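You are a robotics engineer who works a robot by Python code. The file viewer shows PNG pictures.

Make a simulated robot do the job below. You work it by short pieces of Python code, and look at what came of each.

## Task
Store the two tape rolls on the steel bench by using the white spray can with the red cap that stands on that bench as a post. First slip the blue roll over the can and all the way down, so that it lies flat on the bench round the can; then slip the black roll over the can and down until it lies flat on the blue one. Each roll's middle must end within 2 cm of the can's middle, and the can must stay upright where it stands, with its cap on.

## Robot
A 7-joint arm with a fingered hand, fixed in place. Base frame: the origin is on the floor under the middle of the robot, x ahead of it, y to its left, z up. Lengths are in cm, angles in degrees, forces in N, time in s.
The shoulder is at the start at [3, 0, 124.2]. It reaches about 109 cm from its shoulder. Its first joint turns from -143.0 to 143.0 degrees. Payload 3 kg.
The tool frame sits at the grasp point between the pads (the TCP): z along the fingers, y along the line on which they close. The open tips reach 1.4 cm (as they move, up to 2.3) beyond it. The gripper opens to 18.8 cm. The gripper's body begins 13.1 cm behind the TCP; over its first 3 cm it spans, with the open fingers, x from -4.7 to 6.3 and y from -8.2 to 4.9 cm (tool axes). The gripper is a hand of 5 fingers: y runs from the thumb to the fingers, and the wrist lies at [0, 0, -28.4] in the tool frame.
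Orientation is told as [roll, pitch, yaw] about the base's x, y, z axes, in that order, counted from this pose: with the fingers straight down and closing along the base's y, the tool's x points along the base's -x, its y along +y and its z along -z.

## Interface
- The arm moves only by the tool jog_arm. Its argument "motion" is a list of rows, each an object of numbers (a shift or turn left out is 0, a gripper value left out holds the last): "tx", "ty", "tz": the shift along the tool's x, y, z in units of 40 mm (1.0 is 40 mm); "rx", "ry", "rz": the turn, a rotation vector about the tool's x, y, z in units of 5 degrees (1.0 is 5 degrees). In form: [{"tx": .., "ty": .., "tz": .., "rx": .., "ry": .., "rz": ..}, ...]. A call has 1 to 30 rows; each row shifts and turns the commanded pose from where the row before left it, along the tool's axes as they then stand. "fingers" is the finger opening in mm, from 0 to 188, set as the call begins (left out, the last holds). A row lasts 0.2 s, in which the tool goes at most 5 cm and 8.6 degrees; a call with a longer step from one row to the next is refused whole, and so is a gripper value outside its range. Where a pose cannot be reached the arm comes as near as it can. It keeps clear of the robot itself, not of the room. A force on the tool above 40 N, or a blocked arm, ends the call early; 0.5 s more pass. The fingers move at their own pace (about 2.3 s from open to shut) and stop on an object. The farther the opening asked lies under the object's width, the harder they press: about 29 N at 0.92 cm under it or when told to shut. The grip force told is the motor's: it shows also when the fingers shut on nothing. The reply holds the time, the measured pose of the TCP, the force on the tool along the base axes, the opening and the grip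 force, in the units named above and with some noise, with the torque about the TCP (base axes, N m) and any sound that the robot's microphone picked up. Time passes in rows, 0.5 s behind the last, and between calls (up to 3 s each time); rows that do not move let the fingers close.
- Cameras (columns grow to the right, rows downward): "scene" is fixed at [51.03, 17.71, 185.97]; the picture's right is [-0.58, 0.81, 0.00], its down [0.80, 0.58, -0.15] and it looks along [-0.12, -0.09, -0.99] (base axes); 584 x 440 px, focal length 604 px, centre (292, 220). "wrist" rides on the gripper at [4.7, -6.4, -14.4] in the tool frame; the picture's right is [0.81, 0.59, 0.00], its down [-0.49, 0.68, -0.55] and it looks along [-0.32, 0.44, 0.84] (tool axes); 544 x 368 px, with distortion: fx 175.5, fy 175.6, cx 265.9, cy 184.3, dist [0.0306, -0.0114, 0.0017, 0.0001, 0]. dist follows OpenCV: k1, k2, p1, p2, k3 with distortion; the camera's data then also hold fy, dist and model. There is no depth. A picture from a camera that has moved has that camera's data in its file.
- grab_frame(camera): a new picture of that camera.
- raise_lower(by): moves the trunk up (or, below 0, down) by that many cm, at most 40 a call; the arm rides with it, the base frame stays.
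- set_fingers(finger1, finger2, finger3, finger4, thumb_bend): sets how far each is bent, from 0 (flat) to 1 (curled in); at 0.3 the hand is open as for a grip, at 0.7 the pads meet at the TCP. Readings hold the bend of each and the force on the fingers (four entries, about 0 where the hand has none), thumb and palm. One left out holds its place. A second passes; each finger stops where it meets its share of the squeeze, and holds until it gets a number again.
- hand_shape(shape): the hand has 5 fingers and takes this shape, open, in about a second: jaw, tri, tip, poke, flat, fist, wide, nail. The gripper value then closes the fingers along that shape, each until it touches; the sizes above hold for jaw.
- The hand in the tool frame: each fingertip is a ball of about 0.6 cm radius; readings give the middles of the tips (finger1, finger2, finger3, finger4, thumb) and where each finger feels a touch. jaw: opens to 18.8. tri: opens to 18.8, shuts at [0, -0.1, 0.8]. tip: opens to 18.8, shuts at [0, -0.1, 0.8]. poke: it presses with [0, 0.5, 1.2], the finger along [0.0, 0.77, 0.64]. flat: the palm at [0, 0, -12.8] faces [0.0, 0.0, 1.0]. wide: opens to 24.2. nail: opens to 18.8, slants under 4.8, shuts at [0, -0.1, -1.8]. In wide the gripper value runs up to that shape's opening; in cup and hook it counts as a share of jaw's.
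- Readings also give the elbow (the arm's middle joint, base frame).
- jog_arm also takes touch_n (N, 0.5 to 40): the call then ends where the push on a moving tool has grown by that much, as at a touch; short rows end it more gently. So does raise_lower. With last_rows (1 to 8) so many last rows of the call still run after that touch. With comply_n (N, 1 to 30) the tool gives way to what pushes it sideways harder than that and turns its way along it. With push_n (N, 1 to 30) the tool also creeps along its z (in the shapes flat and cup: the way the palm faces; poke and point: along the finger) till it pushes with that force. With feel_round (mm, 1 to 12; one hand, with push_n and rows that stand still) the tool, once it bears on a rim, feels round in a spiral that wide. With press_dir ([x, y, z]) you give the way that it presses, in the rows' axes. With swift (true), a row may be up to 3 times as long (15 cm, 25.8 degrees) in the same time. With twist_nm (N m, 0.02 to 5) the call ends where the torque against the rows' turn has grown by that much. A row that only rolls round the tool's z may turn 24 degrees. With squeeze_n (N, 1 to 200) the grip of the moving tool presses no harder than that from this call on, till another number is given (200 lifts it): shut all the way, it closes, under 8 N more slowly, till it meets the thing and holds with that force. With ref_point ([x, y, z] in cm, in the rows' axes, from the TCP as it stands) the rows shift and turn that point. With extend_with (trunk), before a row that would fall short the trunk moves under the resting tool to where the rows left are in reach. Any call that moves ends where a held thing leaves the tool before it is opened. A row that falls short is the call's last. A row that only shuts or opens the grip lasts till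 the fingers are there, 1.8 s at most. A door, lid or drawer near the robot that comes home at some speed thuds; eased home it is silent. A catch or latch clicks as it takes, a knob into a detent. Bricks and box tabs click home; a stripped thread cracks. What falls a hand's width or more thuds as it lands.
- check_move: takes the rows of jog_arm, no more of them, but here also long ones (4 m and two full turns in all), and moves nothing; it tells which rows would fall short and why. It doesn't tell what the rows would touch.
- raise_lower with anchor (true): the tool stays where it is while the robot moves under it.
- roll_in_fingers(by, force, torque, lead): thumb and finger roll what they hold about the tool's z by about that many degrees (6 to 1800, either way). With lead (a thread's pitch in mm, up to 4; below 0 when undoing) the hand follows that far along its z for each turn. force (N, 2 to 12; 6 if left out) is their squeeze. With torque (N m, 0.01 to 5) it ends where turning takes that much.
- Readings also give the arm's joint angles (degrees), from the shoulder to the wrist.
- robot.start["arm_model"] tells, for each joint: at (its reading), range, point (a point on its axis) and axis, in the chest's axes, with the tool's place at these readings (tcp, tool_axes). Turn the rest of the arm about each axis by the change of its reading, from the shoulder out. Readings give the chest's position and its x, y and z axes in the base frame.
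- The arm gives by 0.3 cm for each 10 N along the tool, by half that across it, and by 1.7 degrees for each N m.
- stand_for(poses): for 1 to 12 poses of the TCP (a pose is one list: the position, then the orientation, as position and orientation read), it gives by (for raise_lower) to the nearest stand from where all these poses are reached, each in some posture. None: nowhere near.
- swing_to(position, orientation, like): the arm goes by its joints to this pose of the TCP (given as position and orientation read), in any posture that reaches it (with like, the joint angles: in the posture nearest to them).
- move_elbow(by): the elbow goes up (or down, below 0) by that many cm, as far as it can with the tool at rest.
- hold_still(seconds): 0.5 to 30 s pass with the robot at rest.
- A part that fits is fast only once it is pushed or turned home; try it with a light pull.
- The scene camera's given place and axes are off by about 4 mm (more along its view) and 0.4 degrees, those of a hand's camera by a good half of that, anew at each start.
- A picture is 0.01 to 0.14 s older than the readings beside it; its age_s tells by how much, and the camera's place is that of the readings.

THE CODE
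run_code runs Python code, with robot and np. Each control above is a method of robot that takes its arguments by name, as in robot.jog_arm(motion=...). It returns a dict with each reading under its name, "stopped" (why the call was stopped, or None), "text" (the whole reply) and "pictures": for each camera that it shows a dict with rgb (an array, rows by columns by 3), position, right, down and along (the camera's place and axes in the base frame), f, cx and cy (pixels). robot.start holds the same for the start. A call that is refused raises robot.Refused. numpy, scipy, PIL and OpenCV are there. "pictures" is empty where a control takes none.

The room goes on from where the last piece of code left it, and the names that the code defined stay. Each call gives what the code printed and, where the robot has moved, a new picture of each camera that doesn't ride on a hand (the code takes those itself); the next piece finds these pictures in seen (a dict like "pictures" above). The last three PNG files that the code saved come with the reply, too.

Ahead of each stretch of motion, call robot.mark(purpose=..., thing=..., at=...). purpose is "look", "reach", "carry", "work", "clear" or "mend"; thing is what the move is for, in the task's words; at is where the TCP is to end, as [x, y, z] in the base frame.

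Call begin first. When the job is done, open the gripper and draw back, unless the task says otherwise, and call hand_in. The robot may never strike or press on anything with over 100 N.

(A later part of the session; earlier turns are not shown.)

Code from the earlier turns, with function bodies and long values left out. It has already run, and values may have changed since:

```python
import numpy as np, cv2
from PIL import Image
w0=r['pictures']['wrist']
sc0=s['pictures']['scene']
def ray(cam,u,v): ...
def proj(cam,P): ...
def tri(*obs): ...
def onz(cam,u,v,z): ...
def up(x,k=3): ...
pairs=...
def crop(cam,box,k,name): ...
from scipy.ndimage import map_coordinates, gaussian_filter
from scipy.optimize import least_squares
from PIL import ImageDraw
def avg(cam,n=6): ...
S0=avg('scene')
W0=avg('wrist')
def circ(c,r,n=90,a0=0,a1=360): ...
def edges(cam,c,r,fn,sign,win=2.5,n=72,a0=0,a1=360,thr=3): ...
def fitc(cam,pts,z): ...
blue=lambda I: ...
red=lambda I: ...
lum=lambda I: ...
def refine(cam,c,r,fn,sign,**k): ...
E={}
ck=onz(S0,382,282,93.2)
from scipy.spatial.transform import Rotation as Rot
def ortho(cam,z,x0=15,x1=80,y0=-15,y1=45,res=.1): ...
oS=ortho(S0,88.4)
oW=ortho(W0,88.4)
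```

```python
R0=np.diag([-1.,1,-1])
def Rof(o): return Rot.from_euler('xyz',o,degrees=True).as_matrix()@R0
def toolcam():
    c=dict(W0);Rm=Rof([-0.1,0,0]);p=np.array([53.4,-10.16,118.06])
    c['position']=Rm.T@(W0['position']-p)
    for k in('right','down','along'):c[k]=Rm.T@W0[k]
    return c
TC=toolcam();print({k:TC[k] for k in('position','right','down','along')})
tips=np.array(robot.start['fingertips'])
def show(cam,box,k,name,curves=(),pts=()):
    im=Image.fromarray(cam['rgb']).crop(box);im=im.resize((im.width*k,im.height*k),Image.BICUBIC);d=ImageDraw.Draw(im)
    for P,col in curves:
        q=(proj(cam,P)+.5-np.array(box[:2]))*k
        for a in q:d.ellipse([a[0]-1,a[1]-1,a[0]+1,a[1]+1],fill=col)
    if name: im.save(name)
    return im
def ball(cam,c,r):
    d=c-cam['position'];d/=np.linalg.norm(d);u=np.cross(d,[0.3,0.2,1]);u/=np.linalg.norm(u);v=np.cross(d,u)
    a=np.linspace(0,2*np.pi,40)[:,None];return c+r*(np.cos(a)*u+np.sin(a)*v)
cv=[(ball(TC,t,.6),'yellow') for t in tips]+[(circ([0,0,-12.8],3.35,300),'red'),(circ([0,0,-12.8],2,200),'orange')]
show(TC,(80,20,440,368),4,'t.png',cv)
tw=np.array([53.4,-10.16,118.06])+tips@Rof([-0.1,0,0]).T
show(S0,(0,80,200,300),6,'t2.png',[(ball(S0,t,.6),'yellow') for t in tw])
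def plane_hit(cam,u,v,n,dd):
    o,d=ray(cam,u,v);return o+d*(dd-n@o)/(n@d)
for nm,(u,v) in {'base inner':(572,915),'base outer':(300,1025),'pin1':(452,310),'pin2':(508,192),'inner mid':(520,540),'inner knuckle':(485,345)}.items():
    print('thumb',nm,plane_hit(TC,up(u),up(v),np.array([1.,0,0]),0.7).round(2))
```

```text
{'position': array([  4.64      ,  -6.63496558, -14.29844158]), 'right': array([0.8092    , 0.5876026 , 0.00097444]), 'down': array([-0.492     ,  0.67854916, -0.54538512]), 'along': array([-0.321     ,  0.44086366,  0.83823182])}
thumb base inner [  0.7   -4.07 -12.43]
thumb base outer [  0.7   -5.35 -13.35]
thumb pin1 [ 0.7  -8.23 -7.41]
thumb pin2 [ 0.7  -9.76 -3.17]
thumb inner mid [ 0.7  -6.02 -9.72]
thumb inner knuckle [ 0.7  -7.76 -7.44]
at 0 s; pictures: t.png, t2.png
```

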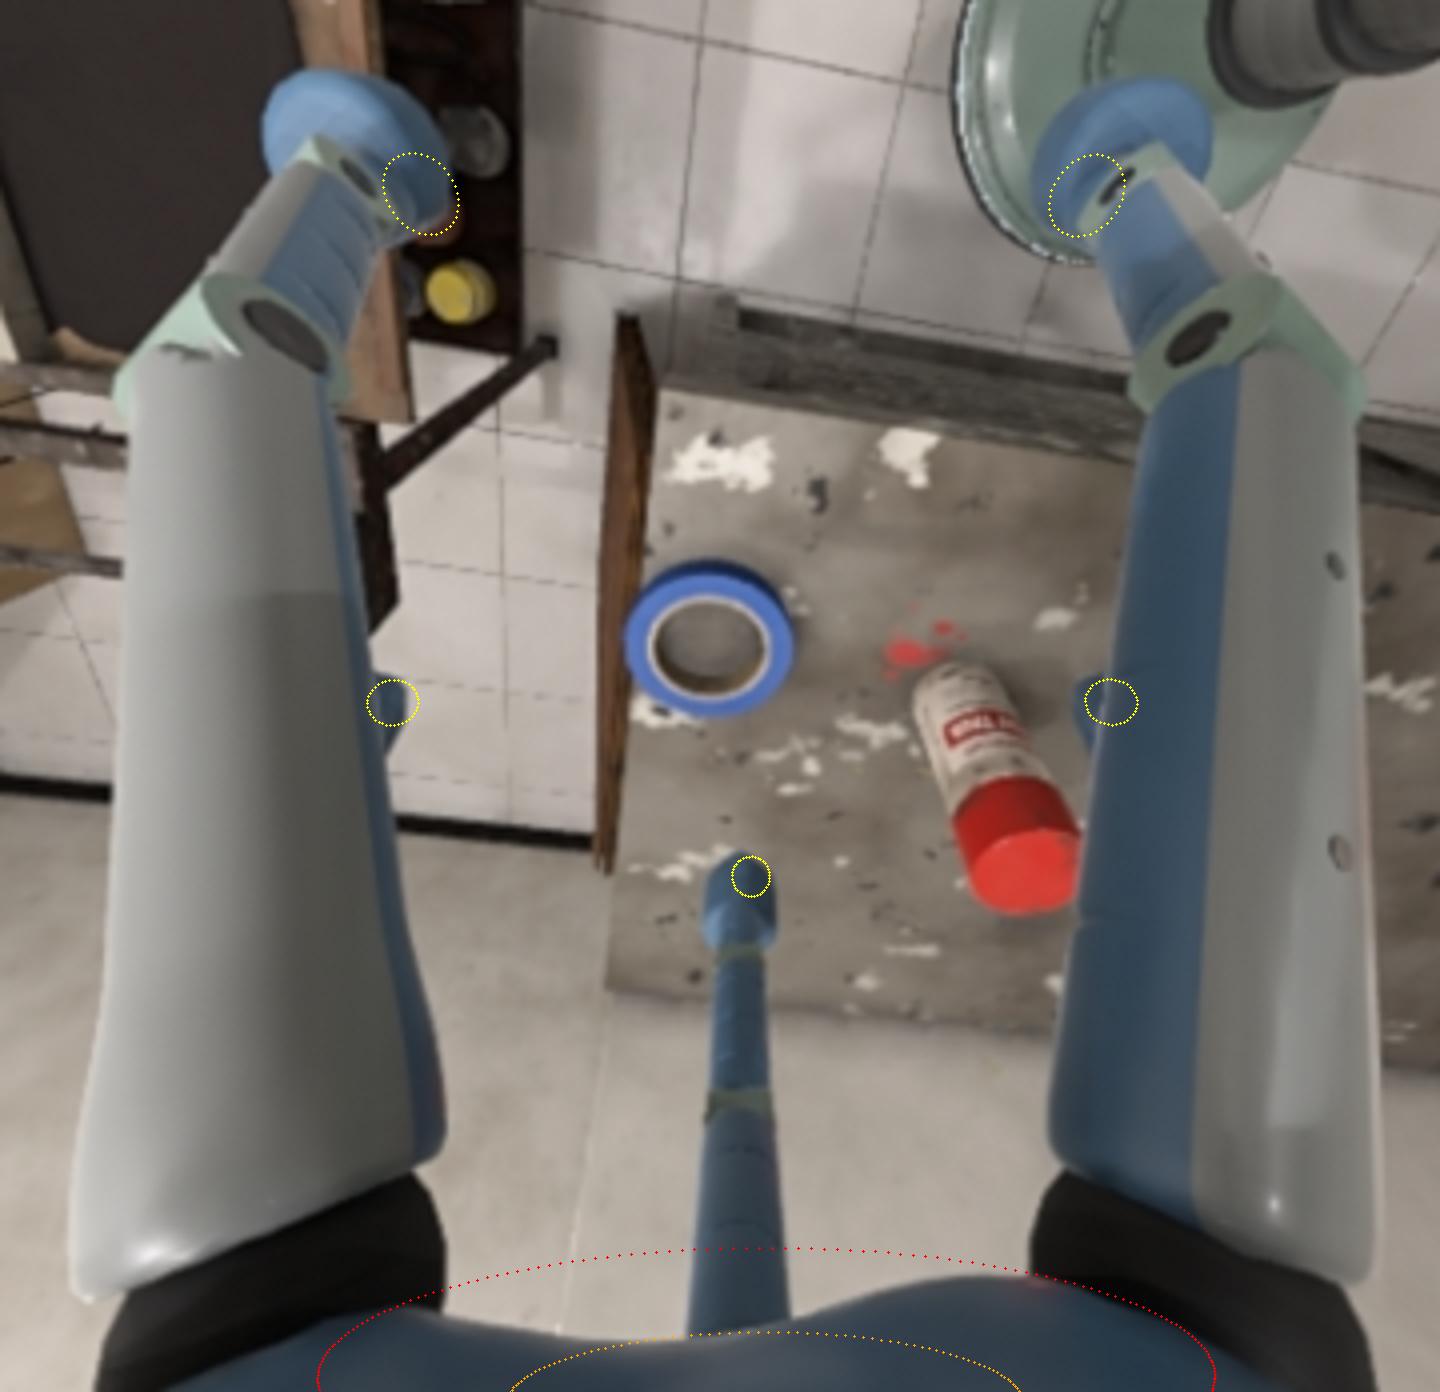

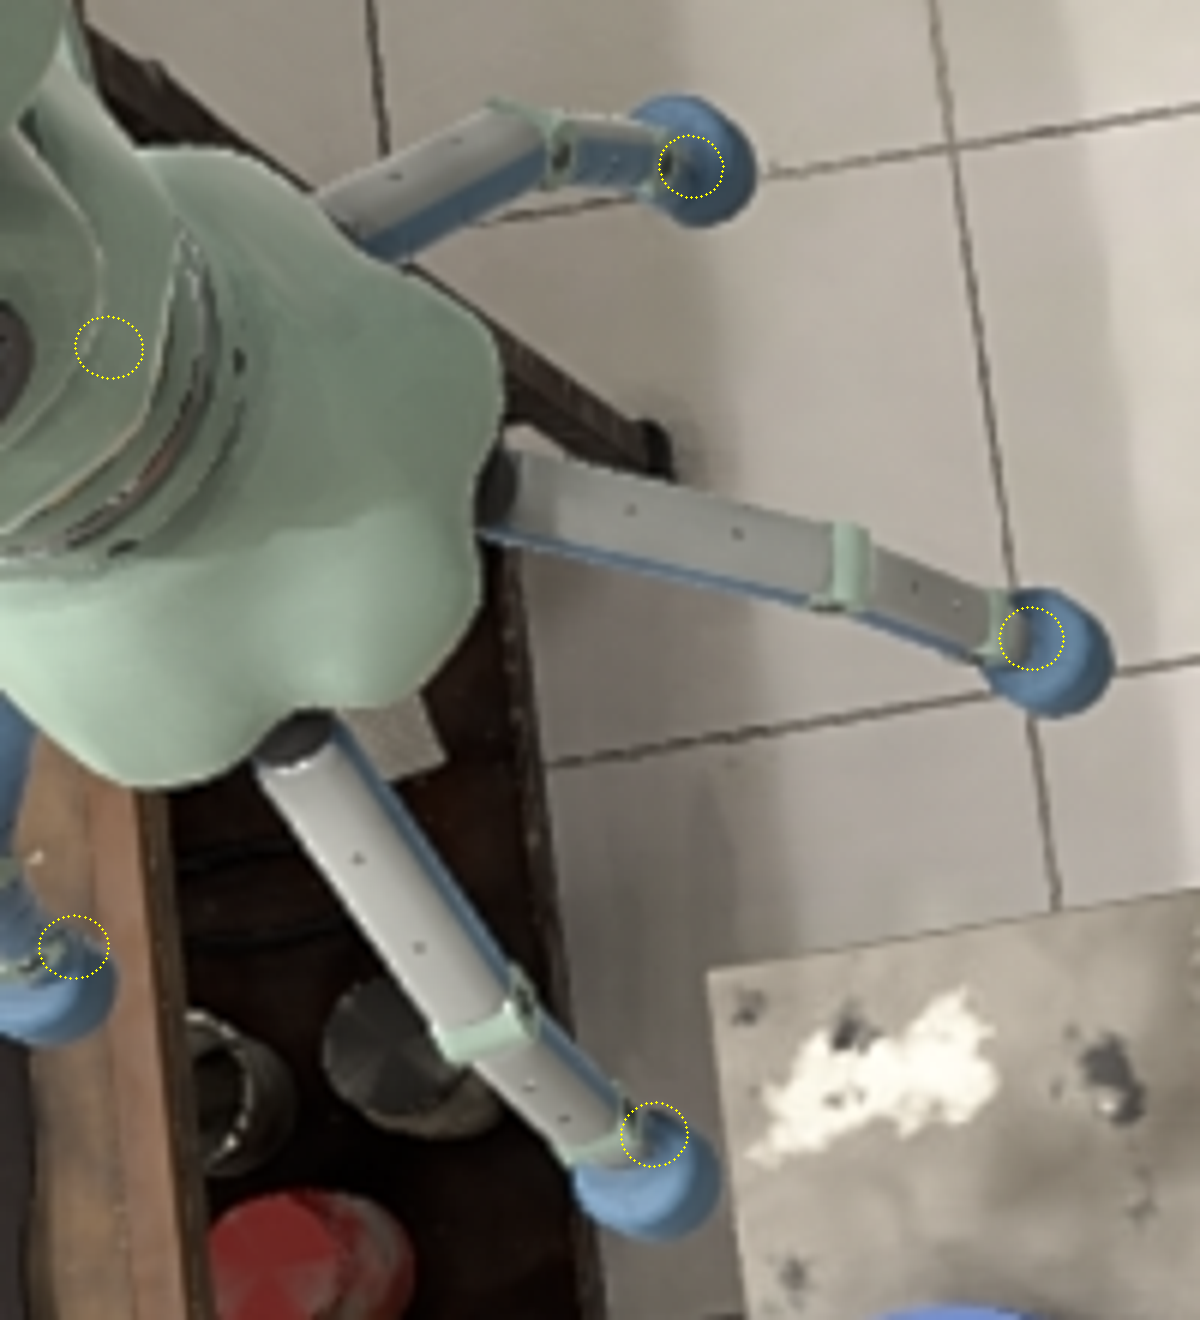

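```python
print('cart corner',tri((sc0,up(111),up(965)),(w0,up(547),up(374))))
CAMOFF=np.array([4.62,-6.46,-14.37])
cmdP=np.array([53.37,-10.30,118.0]);cmdR=Rof([0,0,0])
def rows_for(Ps,Rs=None):
    p,Rm=cmdP.copy(),cmdR.copy();rows=[]
    for i,q in enumerate(Ps):
        Rn=Rm if Rs is None else Rs[i]
        t=Rm.T@(np.array(q)-p)/4;rv=np.degrees(Rot.from_matrix(Rm.T@Rn).as_rotvec())/5
        rows.append(dict(tx=float(t[0]),ty=float(t[1]),tz=float(t[2]),rx=float(rv[0]),ry=float(rv[1]),rz=float(rv[2])));p,Rm=np.array(q,float),Rn
    return rows,p,Rm
def ease(n):
    t=np.arange(1,n+1)/n;return .35*t+.65*(3*t*t-2*t**3)
def bez(ctrl,n):
    from math import comb
    C=np.array([cmdP]+list(ctrl),float);m=len(C)-1;t=np.linspace(0,1,400)[:,None]
    B=sum(comb(m,i)*t**i*(1-t)**(m-i)*C[i] for i in range(m+1))
    s=np.r_[0,np.cumsum(np.linalg.norm(np.diff(B,axis=0),axis=1))]
    return np.stack([np.interp(ease(n)*s[-1],s,B[:,k]) for k in range(3)],1)
def rep(r):
    for k in('stopped','clock','position','orientation','wrist_force','moment','width','gripper_force','bend','finger forces','fingertips','joint angles','chest position'):
        if k in r: print(k,r[k])
    ex=[l for l in r['text'].split('\n') if l.split(':')[0] not in r];print(ex,[k for k in r if k not in robot.start and k not in('text',)])
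def go(Ps,Rs=None,**k):
    global cmdP,cmdR
    rows,p,Rm=rows_for(Ps,Rs);r=robot.jog_arm(motion=rows,**k);cmdP,cmdR=p,Rm;rep(r);return r
Ps=bez([[64,.6,112],[66.1,2.85,98]],11);print(Ps.round(1))
chk=rows_for(list(Ps)+[[66.1,2.85,91.5],[66.1,2.85,111],[54.3,18.2,111],[54.3,18.2,93],[54.3,18.2,111],[39.3,26.3,111],[39.3,26.3,93],[39.3,26.3,113]])[0]
print(robot.check_move(motion=chk)['text'])
```

```text
cart corner (array([ 80.96299723, -20.69371132,  70.40280677]), [0.46, 0.46])
[[ 54.2  -9.4 117.5]
 [ 55.5  -8.1 116.6]
 [ 57.2  -6.4 115.4]
 [ 59.   -4.5 113.7]
 [ 60.8  -2.7 111.6]
 [ 62.4  -1.  109.1]
 [ 63.8   0.4 106.4]
 [ 64.8   1.5 103.7]
 [ 65.5   2.2 101.3]
 [ 65.9   2.6  99.3]
 [ 66.1   2.8  98. ]]
every row is in reach
fingertips at the last pose, as now bent (base frame): [[29.8, 23.2, 112.2], [33.4, 34.4, 112.2], [45.2, 34.4, 112.2], [48.8, 23.2, 112.2], [39.3, 16.3, 112.2]]
at 0 s; pictures: scene
```

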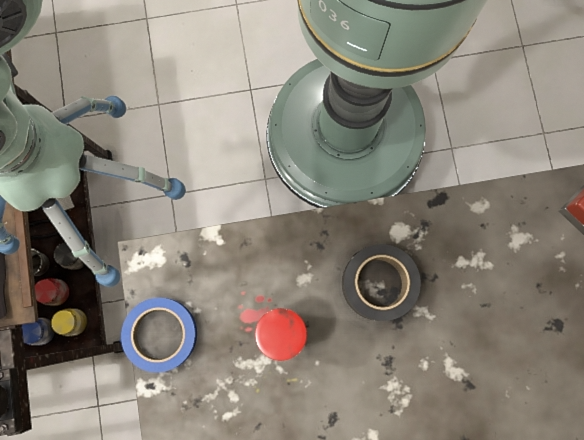

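```python
robot.mark(purpose='reach',thing='blue tape roll',at=[66.1,2.85,91.7])
r=go(Ps,fingers=150)
W1=avg('wrist');S1=avg('scene')
print(W1['position'],W1['position']-cmdR@CAMOFF)
show(W1,(0,0,544,368),3,'w1.png',[(circ([66.1,2.85,91],3.8),'yellow'),(circ([66.1,2.85,91],5.85),'yellow'),(circ([54.3,18.2,105.6],3.35),'yellow')])
```

```text
stopped None
clock 2.7
position [65.96, 2.75, 98.01]
orientation [-0.1, 0.1, 0.0]
wrist_force [0.1, -0.7, -0.1]
moment [0.02, -0.02, -0.03]
width 14.76
gripper_force 0.0
bend [0.38, 0.38, 0.38, 0.38, 0.39]
finger forces [0.0, 0.1, 0.0, 0.0, 0.1, 0.0]
fingertips [[7.72, -2.52, 0.85], [4.82, 6.58, 0.78], [-4.79, 6.62, 0.76], [-7.72, -2.51, 0.72], [-0.05, -8.08, 0.77]]
joint angles [15.4, 31.9, -12.2, 0.6, -2.4, 27.5, -80.7]
chest position [0.01, -0.06, 132.64]
[] ["joints allow a turn about the tool's z of"]
[ 61.39  -3.69 112.42] [66.01  2.77 98.05]
at 3 s; pictures: scene, w1.png
```

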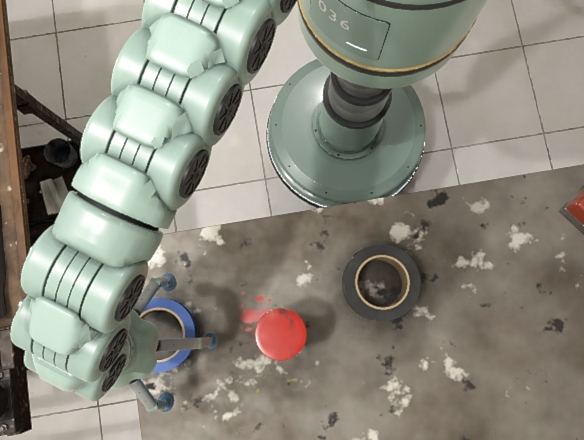

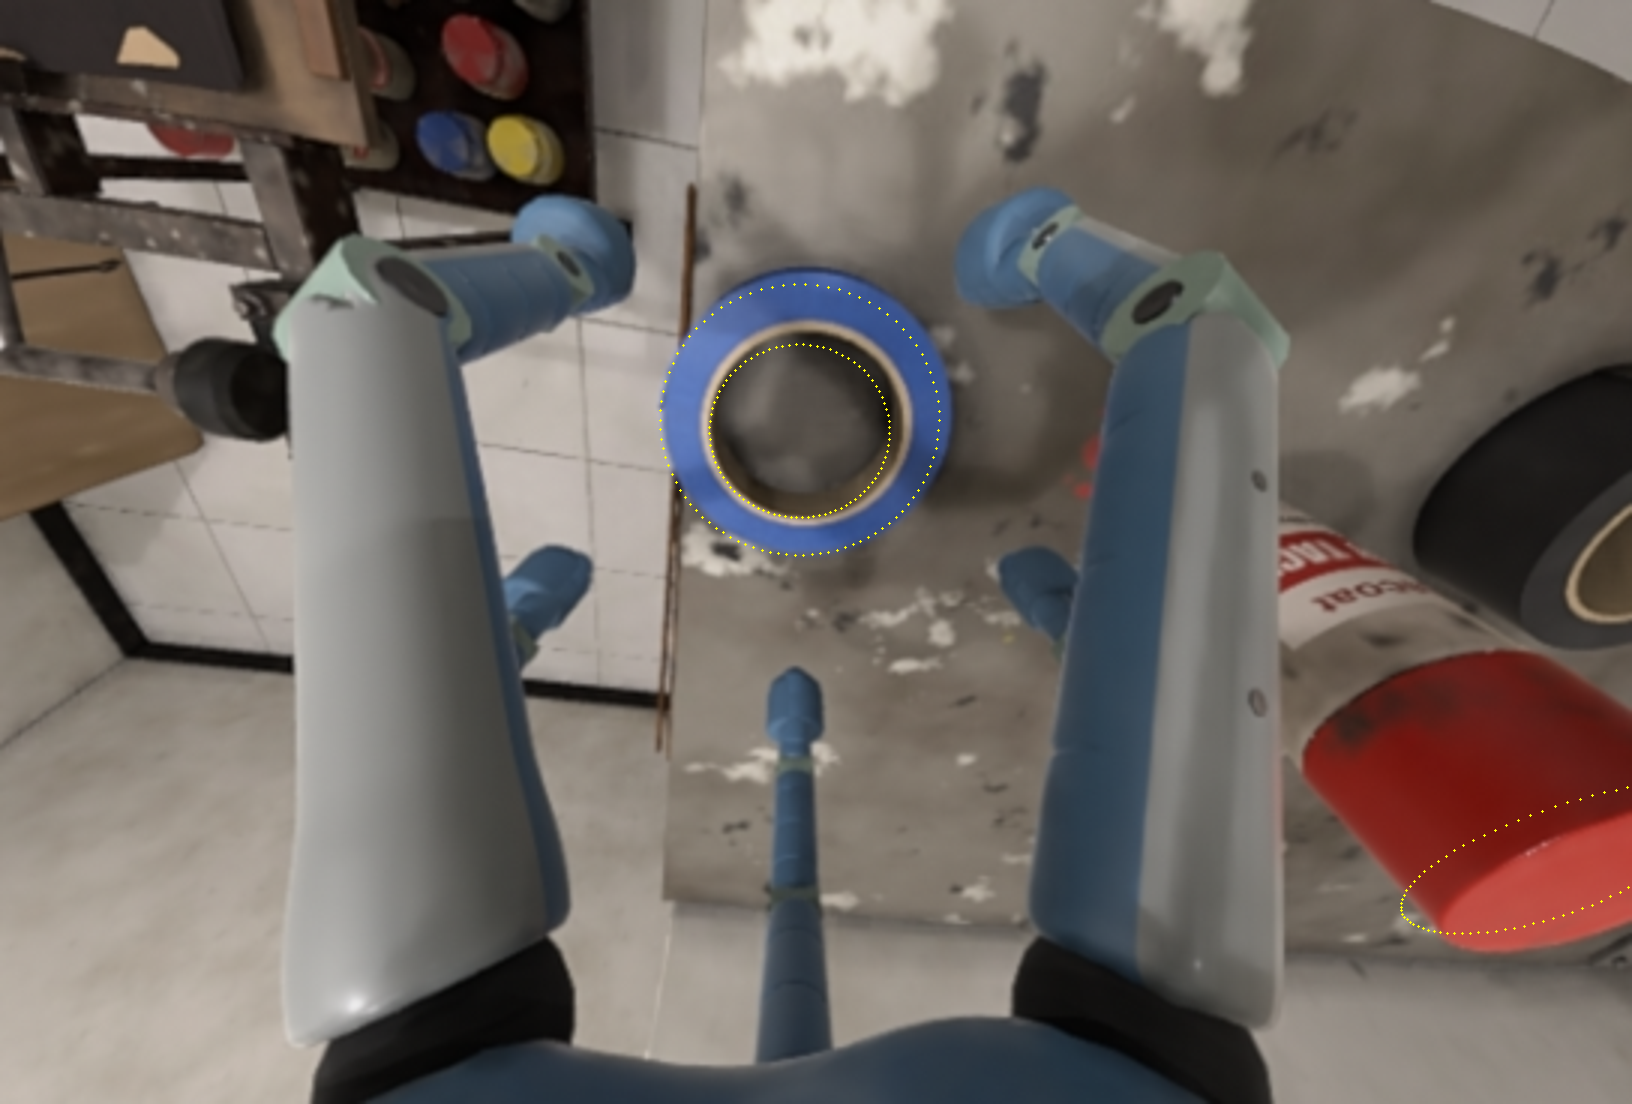

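```python
def patchmatch(camA,camB,P,z,h=2.0,res=.05,srch=1.2):
    a=ortho(camA,z,P[0]-h,P[0]+h+1e-6,P[1]-h,P[1]+h+1e-6,res).mean(2).astype(np.float32)
    b=ortho(camB,z,P[0]-h-srch,P[0]+h+srch+1e-6,P[1]-h-srch,P[1]+h+srch+1e-6,res).mean(2).astype(np.float32)
    a=gaussian_filter(a,3);b=gaussian_filter(b,2)
    m=cv2.matchTemplate(b,a,cv2.TM_CCOEFF_NORMED);i,j=np.unravel_index(m.argmax(),m.shape)
    Q=np.array([P[0]+i*res-srch,P[1]+j*res-srch,z])
    return proj(camB,Q)[0],m.max()
featS={'dark':(555,778),'wh':(914,838),'dark2':(1313,598),'wh2':(1438,617),'wh3':(636,703),'big':(440,778),'red':(779,896),'w5':(690,1245),'w6':(700,1185),'w7':(745,1088),'d3':(735,730),'d4':(957,737),'d5':(590,1205),'w8':(1560,718),'w9':(1425,785),'d6':(998,1255),'w10':(1117,1302)}
obsP=[]
for k,(u,v) in featS.items():
    P=onz(S0,up(u),up(v),88.6);o=[('S0',np.array([up(u),up(v)]))];line=k
    for nm,c in(('W0',W0),('W1',W1)):
        q,sc=patchmatch(S0,c,P,88.6,h=1.8)
        line+=f' {nm} {sc:.2f} {q.round(1)}'
        if sc>.88 and 3<q[0]<540 and 8<q[1]<364:o.append((nm,q))
    print(line)
    if len(o)>1:obsP.append((k,P,o))
C=[]  # circle observations: cam, name, pts
for k in('bc','bi'):
    C+= [('S0',k,E['S'+k][3]),('W0',k,E['W'+k][3])]
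x=refine(W1,[65.7,2.8,91],4.2,blue,1,win=4);print(x[:3]);C.append(('W1','bc',x[3]))
x=refine(W1,[65.7,2.8,91],3.8,lum,1,win=3);print(x[:3]);C.append(('W1','bi',x[3]))
x=refine(W1,[65.7,2.8,91],5.9,blue,-1,win=3);print(x[:3])
C.append(('S0','cap',E['Scap'][3]))
e1=edges(W0,[54.35,18.2,105.6],3.4,red,-1,a0=0,a1=110,n=30,win=3);e2=edges(W0,[54.35,18.2,105.6],3.4,lambda I:I[...,0],-1,a0=215,a1=330,n=30,win=3)
C.append(('W0','cap',np.vstack([e1,e2])))
for z in(105.8,106.1,106.4):
    e=edges(W1,[54.1,18.3,z],3.35,red,-1,a0=50,a1=150,n=20,win=5);e2=edges(W1,[54.1,18.3,z],3.35,lambda I:I[...,1],-1,a0=-100,a1=0,n=20,win=5,thr=2)
    print(z,len(e),len(e2))
crop(W1,(420,110,544,330),6,'c1.png')
```

```text
dark W0 0.98 [283.8 142.8] W1 0.92 [339.8  36.6]
wh W0 0.98 [343.4 174.4] W1 0.96 [459.3 129.2]
dark2 W0 0.79 [445.  156.6] W1 0.56 [574.8 107.2]
wh2 W0 0.99 [461.1 167.4] W1 0.00 [589.9 131.5]
wh3 W0 0.85 [306.5 134. ] W1 0.28 [403.2  20.7]
big W0 1.00 [260.8 135.1] W1 0.82 [280.8  14.1]
red W0 0.74 [315.9 175.4] W1 -0.08 [380.3 144. ]
w5 W0 0.95 [277.9 217. ] W1 0.94 [303.5 221.7]
w6 W0 0.94 [282.7 210.6] W1 0.92 [313.9 209.8]
w7 W0 0.98 [295.5 201.1] W1 0.03 [334.3 198.4]
d3 W0 0.90 [323.2 145.4] W1 0.81 [437.9  44.6]
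d4 W0 0.26 [367.3 159.9] W1 0.92 [513.6  92.8]
d5 W0 0.90 [264.9 208.8] W1 0.88 [281.  206.3]
w8 W0 0.97 [460.8 189.7] W1 0.00 [603.7 161.3]
w9 W0 0.98 [430.4 192.4] W1 0.00 [593.8 163.6]
d6 W0 0.29 [325.4 228.7] W1 0.28 [366.3 239.4]
w10 W0 0.22 [331.2 234.8] W1 0.41 [385.6 252.6]
(array([65.746,  2.838,  4.428]), np.float64(0.009), 72)
(array([65.738,  2.823,  4.052]), np.float64(0.006), 72)
(array([65.723,  2.807,  6.023]), np.float64(0.017), 72)
105.8 13 8
106.1 15 20
106.4 16 18
at 3 s; pictures: c1.png
```

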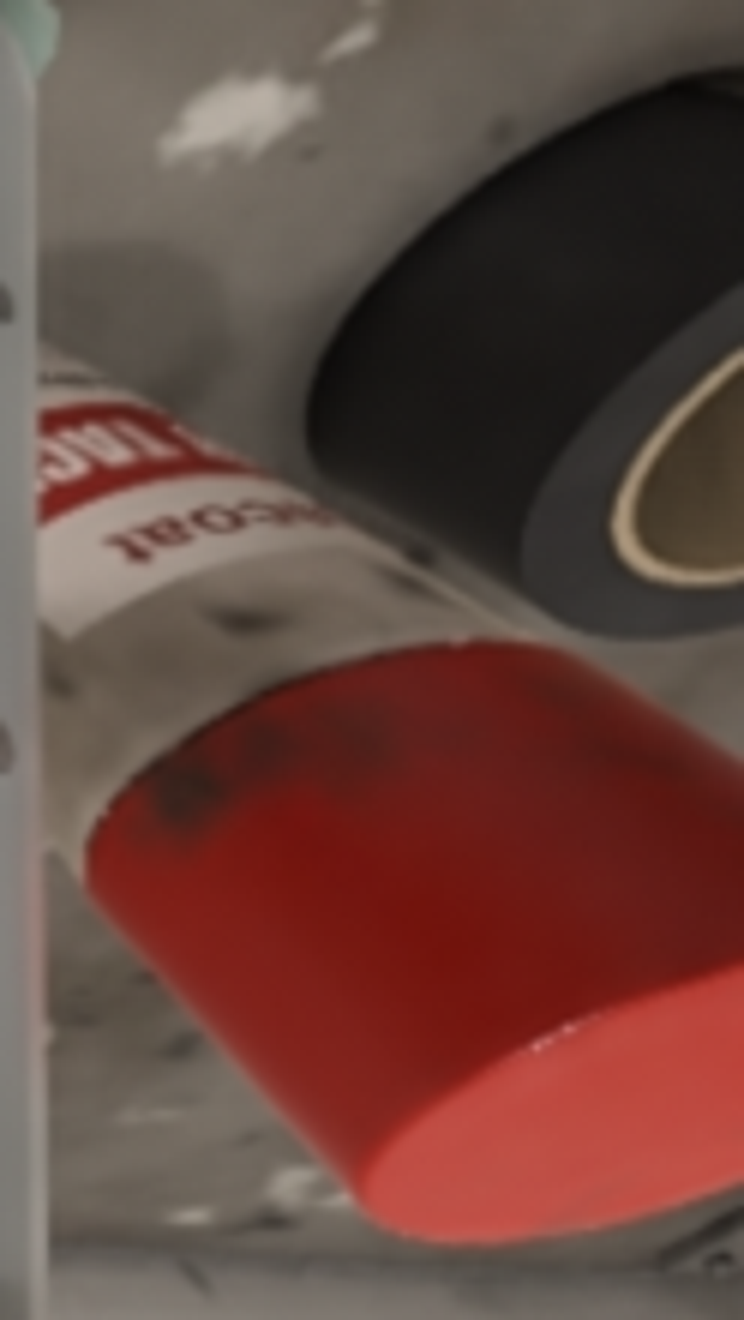

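```python
e=edges(W1,[54.0,18.3,106.1],3.35,red,-1,a0=60,a1=130,n=16,win=5);e2=edges(W1,[54.0,18.3,106.1],3.35,lambda I:I[...,1],-1,a0=-110,a1=0,n=20,win=5,thr=2)
e=e[e[:,0]<541];e2=e2[e2[:,0]<541]
C=[c for c in C if not(c[0]=='W1' and c[1]=='cap')]+[('W1','cap',np.vstack([e,e2]))]
C.append(('S0','ki',E['Ski'][3]));C.append(('S0','kc',E['Skc'][3]))
kp=np.array([[742,355],[690,402],[645,455],[618,510],[628,560],[680,582],[740,579]])
C.append(('W1','kc',(kp+.5)/6-.5+[420,110]))
CAM={'S0':S0,'W0':W0,'W1':W1};TOOLR={'W0':cmdR,'W1':cmdR}
def adj(cam,x,Rt=None):
    c=dict(cam);Rt=np.eye(3) if Rt is None else Rt
    dR=Rot.from_rotvec(Rt@np.radians(x[3:6])).as_matrix()
    c['position']=cam['position']+Rt@x[:3]
    for k in('right','down','along'):c[k]=dR@cam[k]
    return c
def onz_many(cam,pts,z):
    if cam.get('dist') is not None:
        K=np.array([[cam['f'],0,cam['cx']],[0,cam['fy'],cam['cy']],[0,0,1]])
        p=cv2.undistortPoints(np.array(pts,float)[:,None],K,np.array(cam['dist'],float))[:,0]
    else:p=(np.array(pts)-[cam['cx'],cam['cy']])/cam['f']
    d=cam['along']+p[:,:1]*cam['right']+p[:,1:]*cam['down'];o=cam['position']
    return o+d*((z-o[2])/d[:,2:])
def circres(cam,pts,c,r):
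    P=onz_many(cam,pts,c[2]);v=P[:,:2]-c[:2];n=v/np.linalg.norm(v,axis=1)[:,None]
    Q=np.c_[c[:2]+r*n,np.full(len(n),c[2])];T=Q+np.c_[-n[:,1],n[:,0],np.zeros(len(n))]*.01
    q=proj(cam,Q);t=proj(cam,T)-q;t/=np.linalg.norm(t,axis=1)[:,None]
    return (pts-q)[:,0]*t[:,1]-(pts-q)[:,1]*t[:,0]
# finger 3 centre line in the wrist picture
f3=[]
for v in(235,245,270,280,290,320,330):
    row=(W1['f32'][v,245:290,2]-W1['f32'][v,245:290,0]);w=np.clip(row-5,0,20);f3.append([245+(w*np.arange(45)).sum()/w.sum(),v])
print(np.round(f3,1))
TCn=dict(TC);TCn['position']=CAMOFF.copy()
for k in('right','down','along'):TCn[k]=cmdR.T@W0[k]
def res(x):
    cams={k:(adj(c,x[:6]) if k[0]=='S' else adj(c,x[6:12],TOOLR[k])) for k,c in CAM.items()}
    zb=x[12];B=x[13:16];K=x[16:19];Cp=x[19:22];rad=dict(bc=x[22],bi=x[23],cap=x[24],kc=x[22],ki=x[23])
    out=[x[:3]/[.4,.4,.6],x[3:6]/.35,x[6:9]/.22,x[9:12]/.2]
    for i,(k,P,o) in enumerate(obsP):
        Q=np.r_[x[25+2*i:27+2*i],zb]
        for nm,q in o: out.append((proj(cams[nm],Q)[0]-q)/.4)
    for nm,k,pts in C:
        c={'b':B,'k':K,'c':Cp}[k[0]]
        out.append(circres(cams[nm],pts,c,rad[k])/(.25*np.sqrt(max(len(pts),6)/6)))
    tc=adj(TCn,x[6:12]);n=np.array([np.sin(np.radians(126)),-np.cos(np.radians(126)),0])
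    for (u,v),dist in zip(f3,(22,21.5,19.5,19,18.5,17,16.5)):
        o,d=ray(tc,u,v);out.append([n@(o+d*dist)/.1])
    return np.concatenate(out)
x0=np.r_[np.zeros(12),88.6,65.9,2.8,91,39.3,26.3,93.4,54.2,18.2,106,4.2,3.85,3.35,np.concatenate([P[:2] for k,P,o in obsP])]
sol=least_squares(res,x0,loss='soft_l1');X=sol.x;sd=np.sqrt(np.diag(np.linalg.inv(sol.jac.T@sol.jac)))
print('cost',sol.cost,len(sol.fun))
for nm,a,b in(('scene',0,6),('wrist',6,12),('bench',12,13),('blue',13,16),('black',16,19),('cap',19,22),('radii',22,25)):print(nm,X[a:b].round(2),sd[a:b].round(2))
Wa=adj(W1,X[6:12],cmdR)
cv=[(circ(X[13:16],5.85),'yellow'),(circ([*X[13:15],X[12]],3.85),'yellow'),(circ(X[19:22],X[24]),'yellow'),(circ(X[16:19],6),'yellow'),(circ([*X[16:18],X[12]],6),'cyan'),(circ(X[16:19],X[22]),'yellow')]
show(Wa,(200,60,544,330),5,'w1.png',cv)
```

```text
[[263.9 235. ]
 [263.7 245. ]
 [263.8 270. ]
 [263.8 280. ]
 [263.7 290. ]
 [263.9 320. ]
 [263.1 330. ]]
cost 58.02645503912181 820
scene [-0.24 -1.03  0.09  0.3   0.13  0.3 ] [0.26 0.4  0.27 0.23 0.14 0.16]
wrist [-0.05  0.15  0.01 -0.25  0.14 -0.63] [0.15 0.21 0.21 0.08 0.08 0.14]
bench [89.97] [0.22]
blue [65.36  2.65 92.53] [0.16 0.21 0.22]
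black [39.04 25.51 94.9 ] [0.16 0.24 0.22]
cap [ 53.79  17.58 106.45] [0.15 0.22 0.21]
radii [4.11 3.76 3.33] [0.01 0.01 0.02]
at 3 s; pictures: w1.png
```

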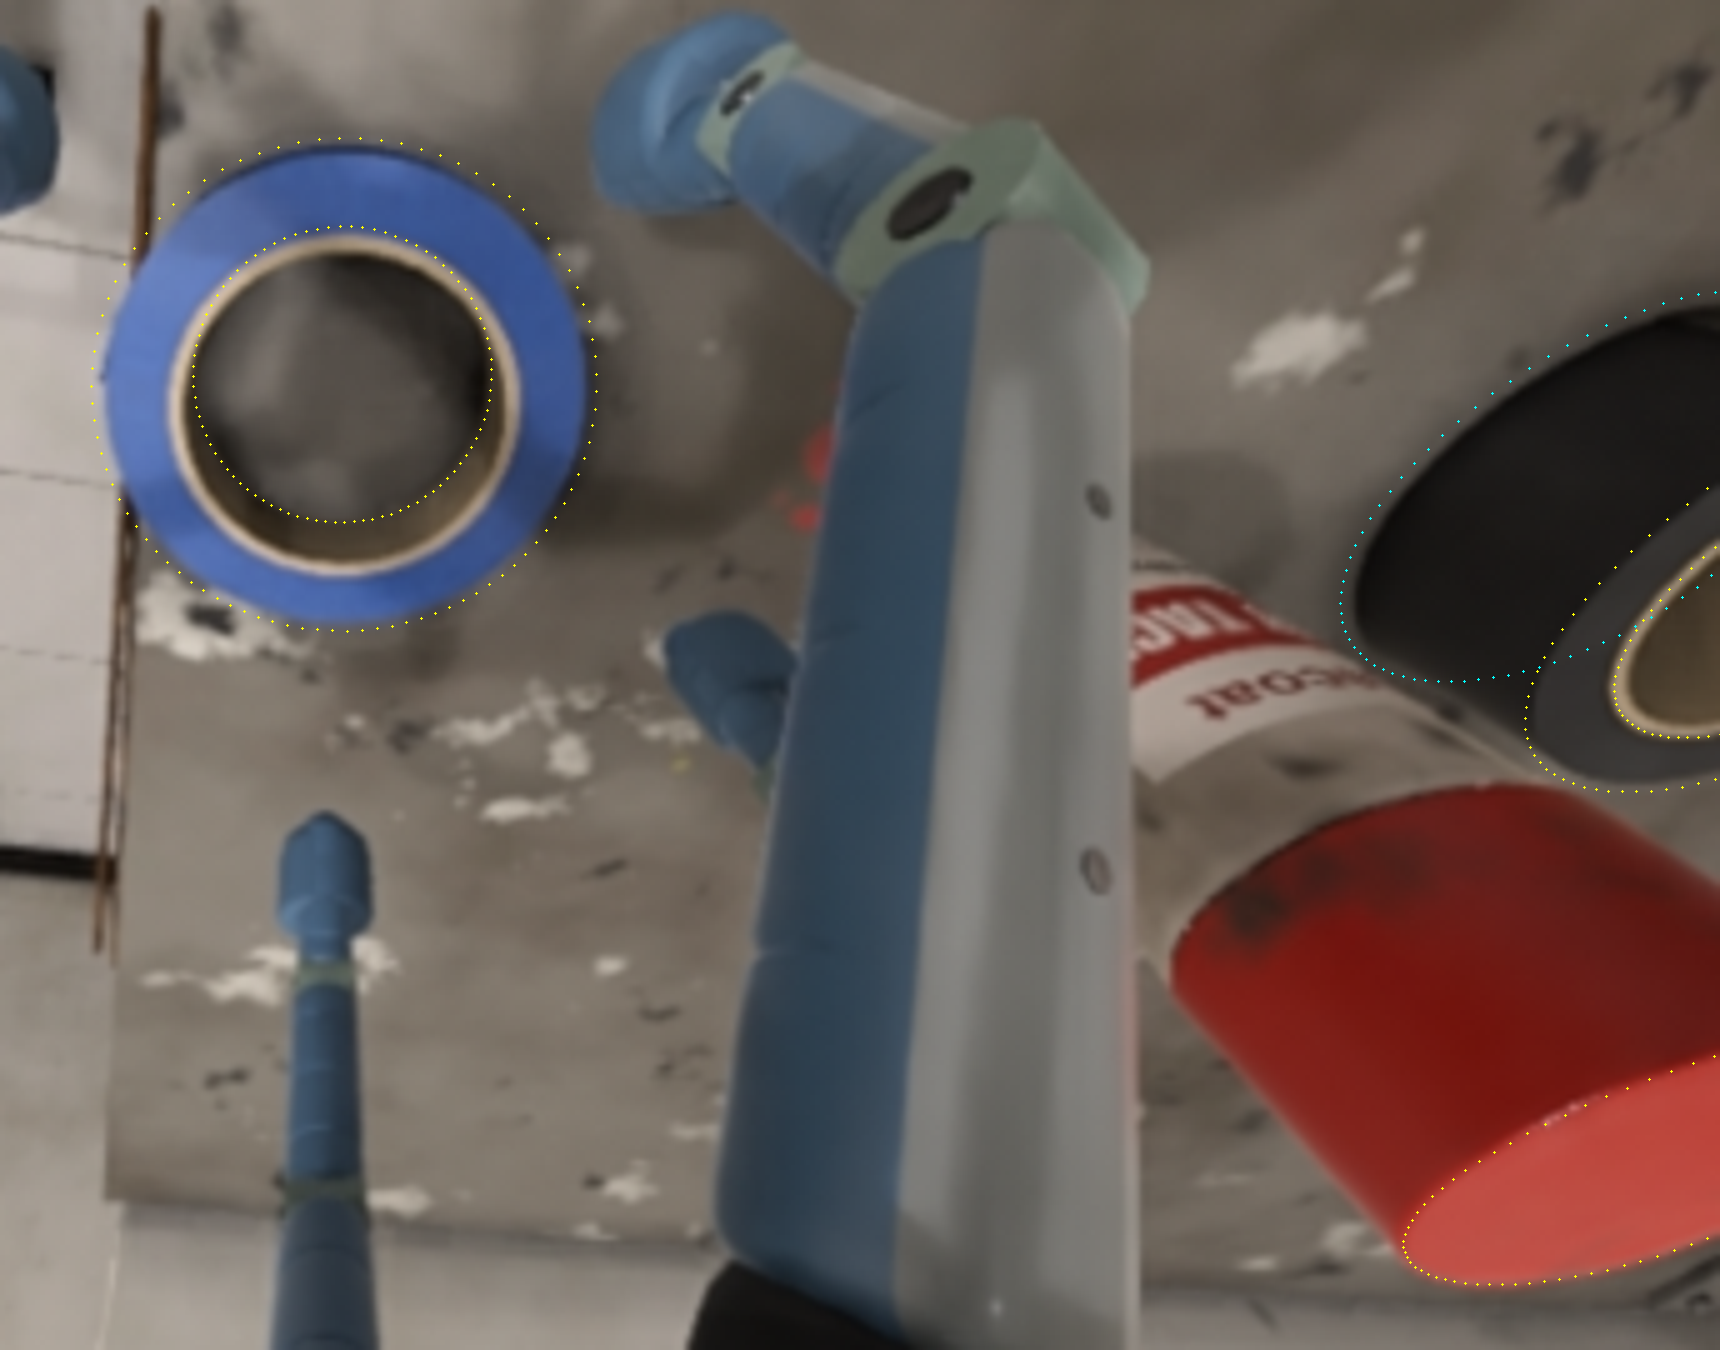

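```python
robot.mark(purpose='reach',thing='blue tape roll',at=[65.4,2.7,92.6])
r=go(bez([[65.45,2.72,96],[65.45,2.72,92.6]],5),fingers=132)
W2=avg('wrist');S2=avg('scene')
print(W2['position']-cmdR@CAMOFF)
Wa=adj(W2,X[6:12],cmdR)
tw=W2['position']-cmdR@CAMOFF+np.array(r['fingertips'])@cmdR.T
cv=[(circ(X[13:16],5.63),'yellow'),(circ(X[13:16],X[23]),'yellow')]+[(ball(Wa,t,.6),'red') for t in tw]
show(Wa,(130,40,410,280),5,'w2.png',cv)
Sa=adj(S2,X[:6]);show(Sa,(100,250,320,420),6,'s2.png',[(circ(X[13:16],5.63),'yellow')]+[(ball(Sa,t,.6),'red') for t in tw])
```

```text
stopped None
clock 4.2
position [65.42, 2.69, 92.58]
orientation [-0.1, 0.1, 0.1]
wrist_force [0.2, 0.6, 0.9]
moment [-0.01, -0.02, 0.04]
width 12.65
gripper_force 0.0
bend [0.42, 0.42, 0.42, 0.42, 0.43]
finger forces [0.0, 0.0, 0.0, 0.1, 0.0, 0.1]
fingertips [[6.82, -2.17, 0.64], [4.26, 5.83, 0.72], [-4.22, 5.77, 0.68], [-6.81, -2.24, 0.69], [0.06, -7.18, 0.76]]
joint angles [12.5, 33.7, -10.1, 0.8, -3.9, 25.5, -81.7]
chest position [0.05, 0.04, 132.81]
[] ["joints allow a turn about the tool's z of"]
[65.54  2.76 92.62]
at 4 s; pictures: scene, w2.png, s2.png
```

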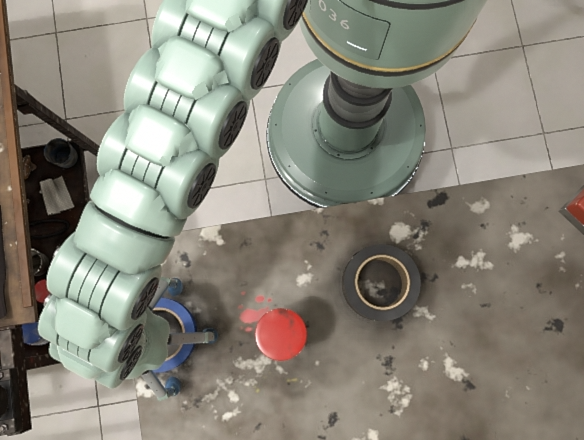

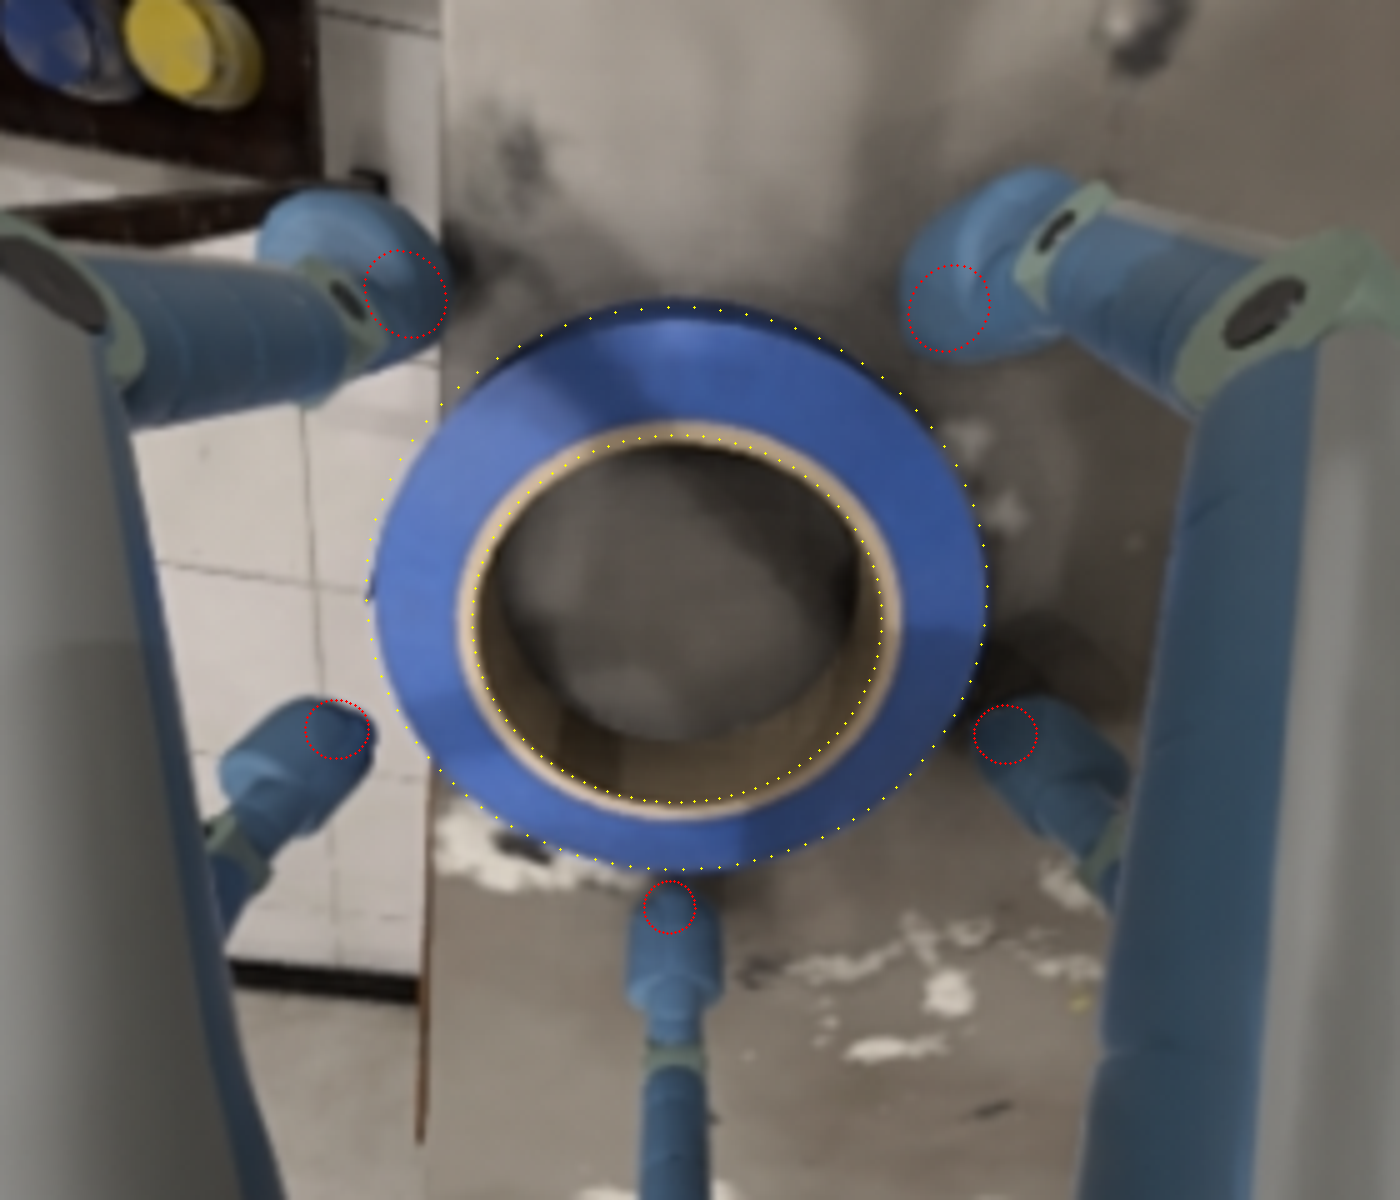

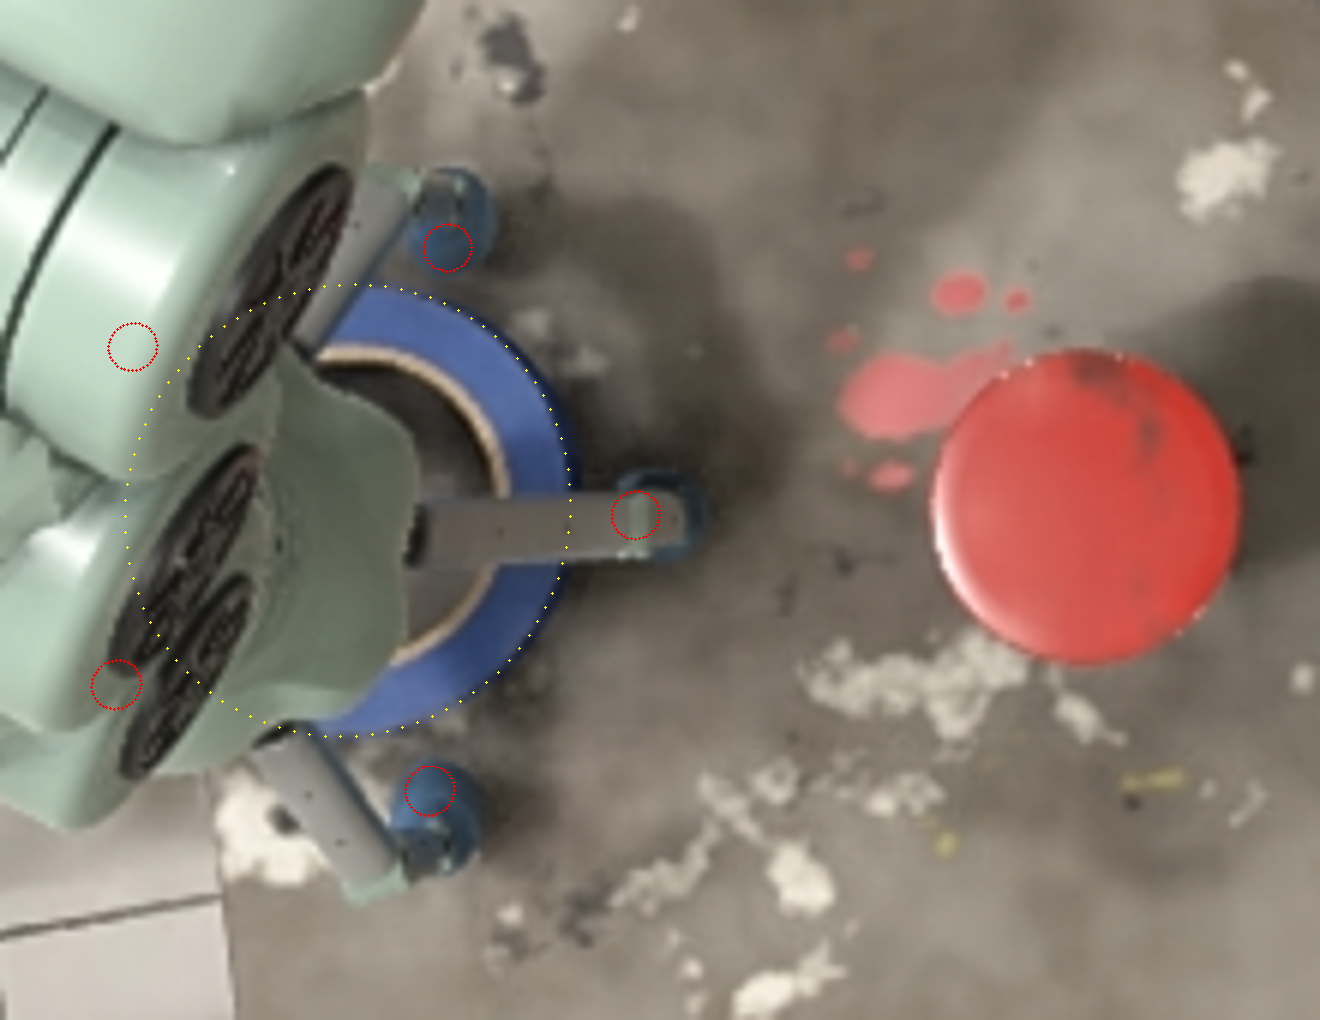

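```python
def intool(W):
    c=adj(TCn,X[6:12]);c['rgb']=W['rgb'];c['f32']=W['f32'];return c
def fit_ring(cam,c0,specs,tilt=False,it=3,win=3,verbose=True):
    # specs: list of (radius, fn, sign, a0, a1)
    c=np.array(c0,float)
    for i in range(it):
        Es=[edges(cam,c,r,fn,sg,win=win,a0=a0,a1=a1,n=max(8,int((a1-a0)/5))) for r,fn,sg,a0,a1 in specs]
        f=lambda x:np.concatenate([circres(cam,e,x,s[0]) for e,s in zip(Es,specs) if len(e)])
        so=least_squares(f,c,loss='soft_l1',f_scale=.3);c=so.x
    if verbose:print('ring',c.round(2),'med res',np.median(abs(so.fun)).round(2),[len(e) for e in Es])
    return c,Es
bl=[(X[22],blue,1,0,360),(X[23],lum,1,0,360)]
T2=intool(W2);c2,_=fit_ring(T2,[0,0,.1],bl)
if np.hypot(*c2[:2])<.35 and -.3<c2[2]<.3:
    r=go([cmdP]*5,fingers=0,squeeze_n=12)
    print(r['text'])
    W3=avg('wrist');T3=intool(W3);c3,_=fit_ring(T3,c2,bl)
    show(T3,(130,40,410,280),5,'w3.png',[(circ(c3,5.63),'yellow'),(circ(c3,X[23]),'yellow')]+[(ball(T3,np.array(t),.6),'red') for t in r['fingertips']])
```

```text
ring [ 0.09 -0.    0.1 ] med res 0.1 [72, 72]
stopped None
clock 6.8
position [65.41, 2.67, 92.58]
orientation [-0.1, 0.0, 0.0]
wrist_force [0.6, -0.3, 0.6]
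moment [0.02, 0.0, -0.04]
width 10.35
gripper_force 12.2
bend [0.47, 0.48, 0.49, 0.48, 0.48]
finger forces [10.6, 11.2, 11.1, 10.8, 10.4, 0.0]
fingertips [[5.69, -1.89, 0.77], [3.38, 4.66, 0.76], [-3.22, 4.64, 0.79], [-5.68, -1.8, 0.75], [0.02, -5.8, 0.7]]
joint angles [12.6, 33.6, -10.2, 0.9, -3.8, 25.4, -81.7]
chest position [0.05, 0.02, 132.81]
[] ['mean force', 'touch', "joints allow a turn about the tool's z of"]
clock: 6.8
position: [65.41, 2.67, 92.58]
orientation: [-0.1, 0.0, 0.0]
wrist_force: [0.6, -0.3, 0.6]
mean force: [0.07, -0.2, 0.11]
moment: [0.02, 0.0, -0.04]
width: 10.35
gripper_force: 12.2
shape: jaw
bend: [0.47, 0.48, 0.49, 0.48, 0.48]
finger forces: [10.6, 11.2, 11.1, 10.8, 10.4, 0.0]
fingertips: [[5.69, -1.89, 0.77], [3.38, 4.66, 0.76], [-3.22, 4.64, 0.79], [-5.68, -1.8, 0.75], [0.02, -5.8, 0.7]]
touch: [[5.44, -1.67, 0.7], [3.22, 4.47, 0.72], [-3.19, 4.33, 0.69], [-5.32, -1.57, 0.74], [-0.04, -5.46, 0.74]]
joint angles: [12.6, 33.6, -10.2, 0.9, -3.8, 25.4, -81.7]
elbow: [47.0, 0.01, 133.02]
joints allow a turn about the tool's z of: [260.0, -90.0]
trunk travel left (down, up): [-35.0, 14.0]
chest position: [0.05, 0.02, 132.81]
chest axes: [[1.0, 0.0, 0.0], [0.0, 1.0, 0.0], [0.0, 0.0, 1.0]]
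ring [-0.03  0.06  0.11] med res 0.1 [72, 72]
at 7 s; pictures: scene, w3.png
```

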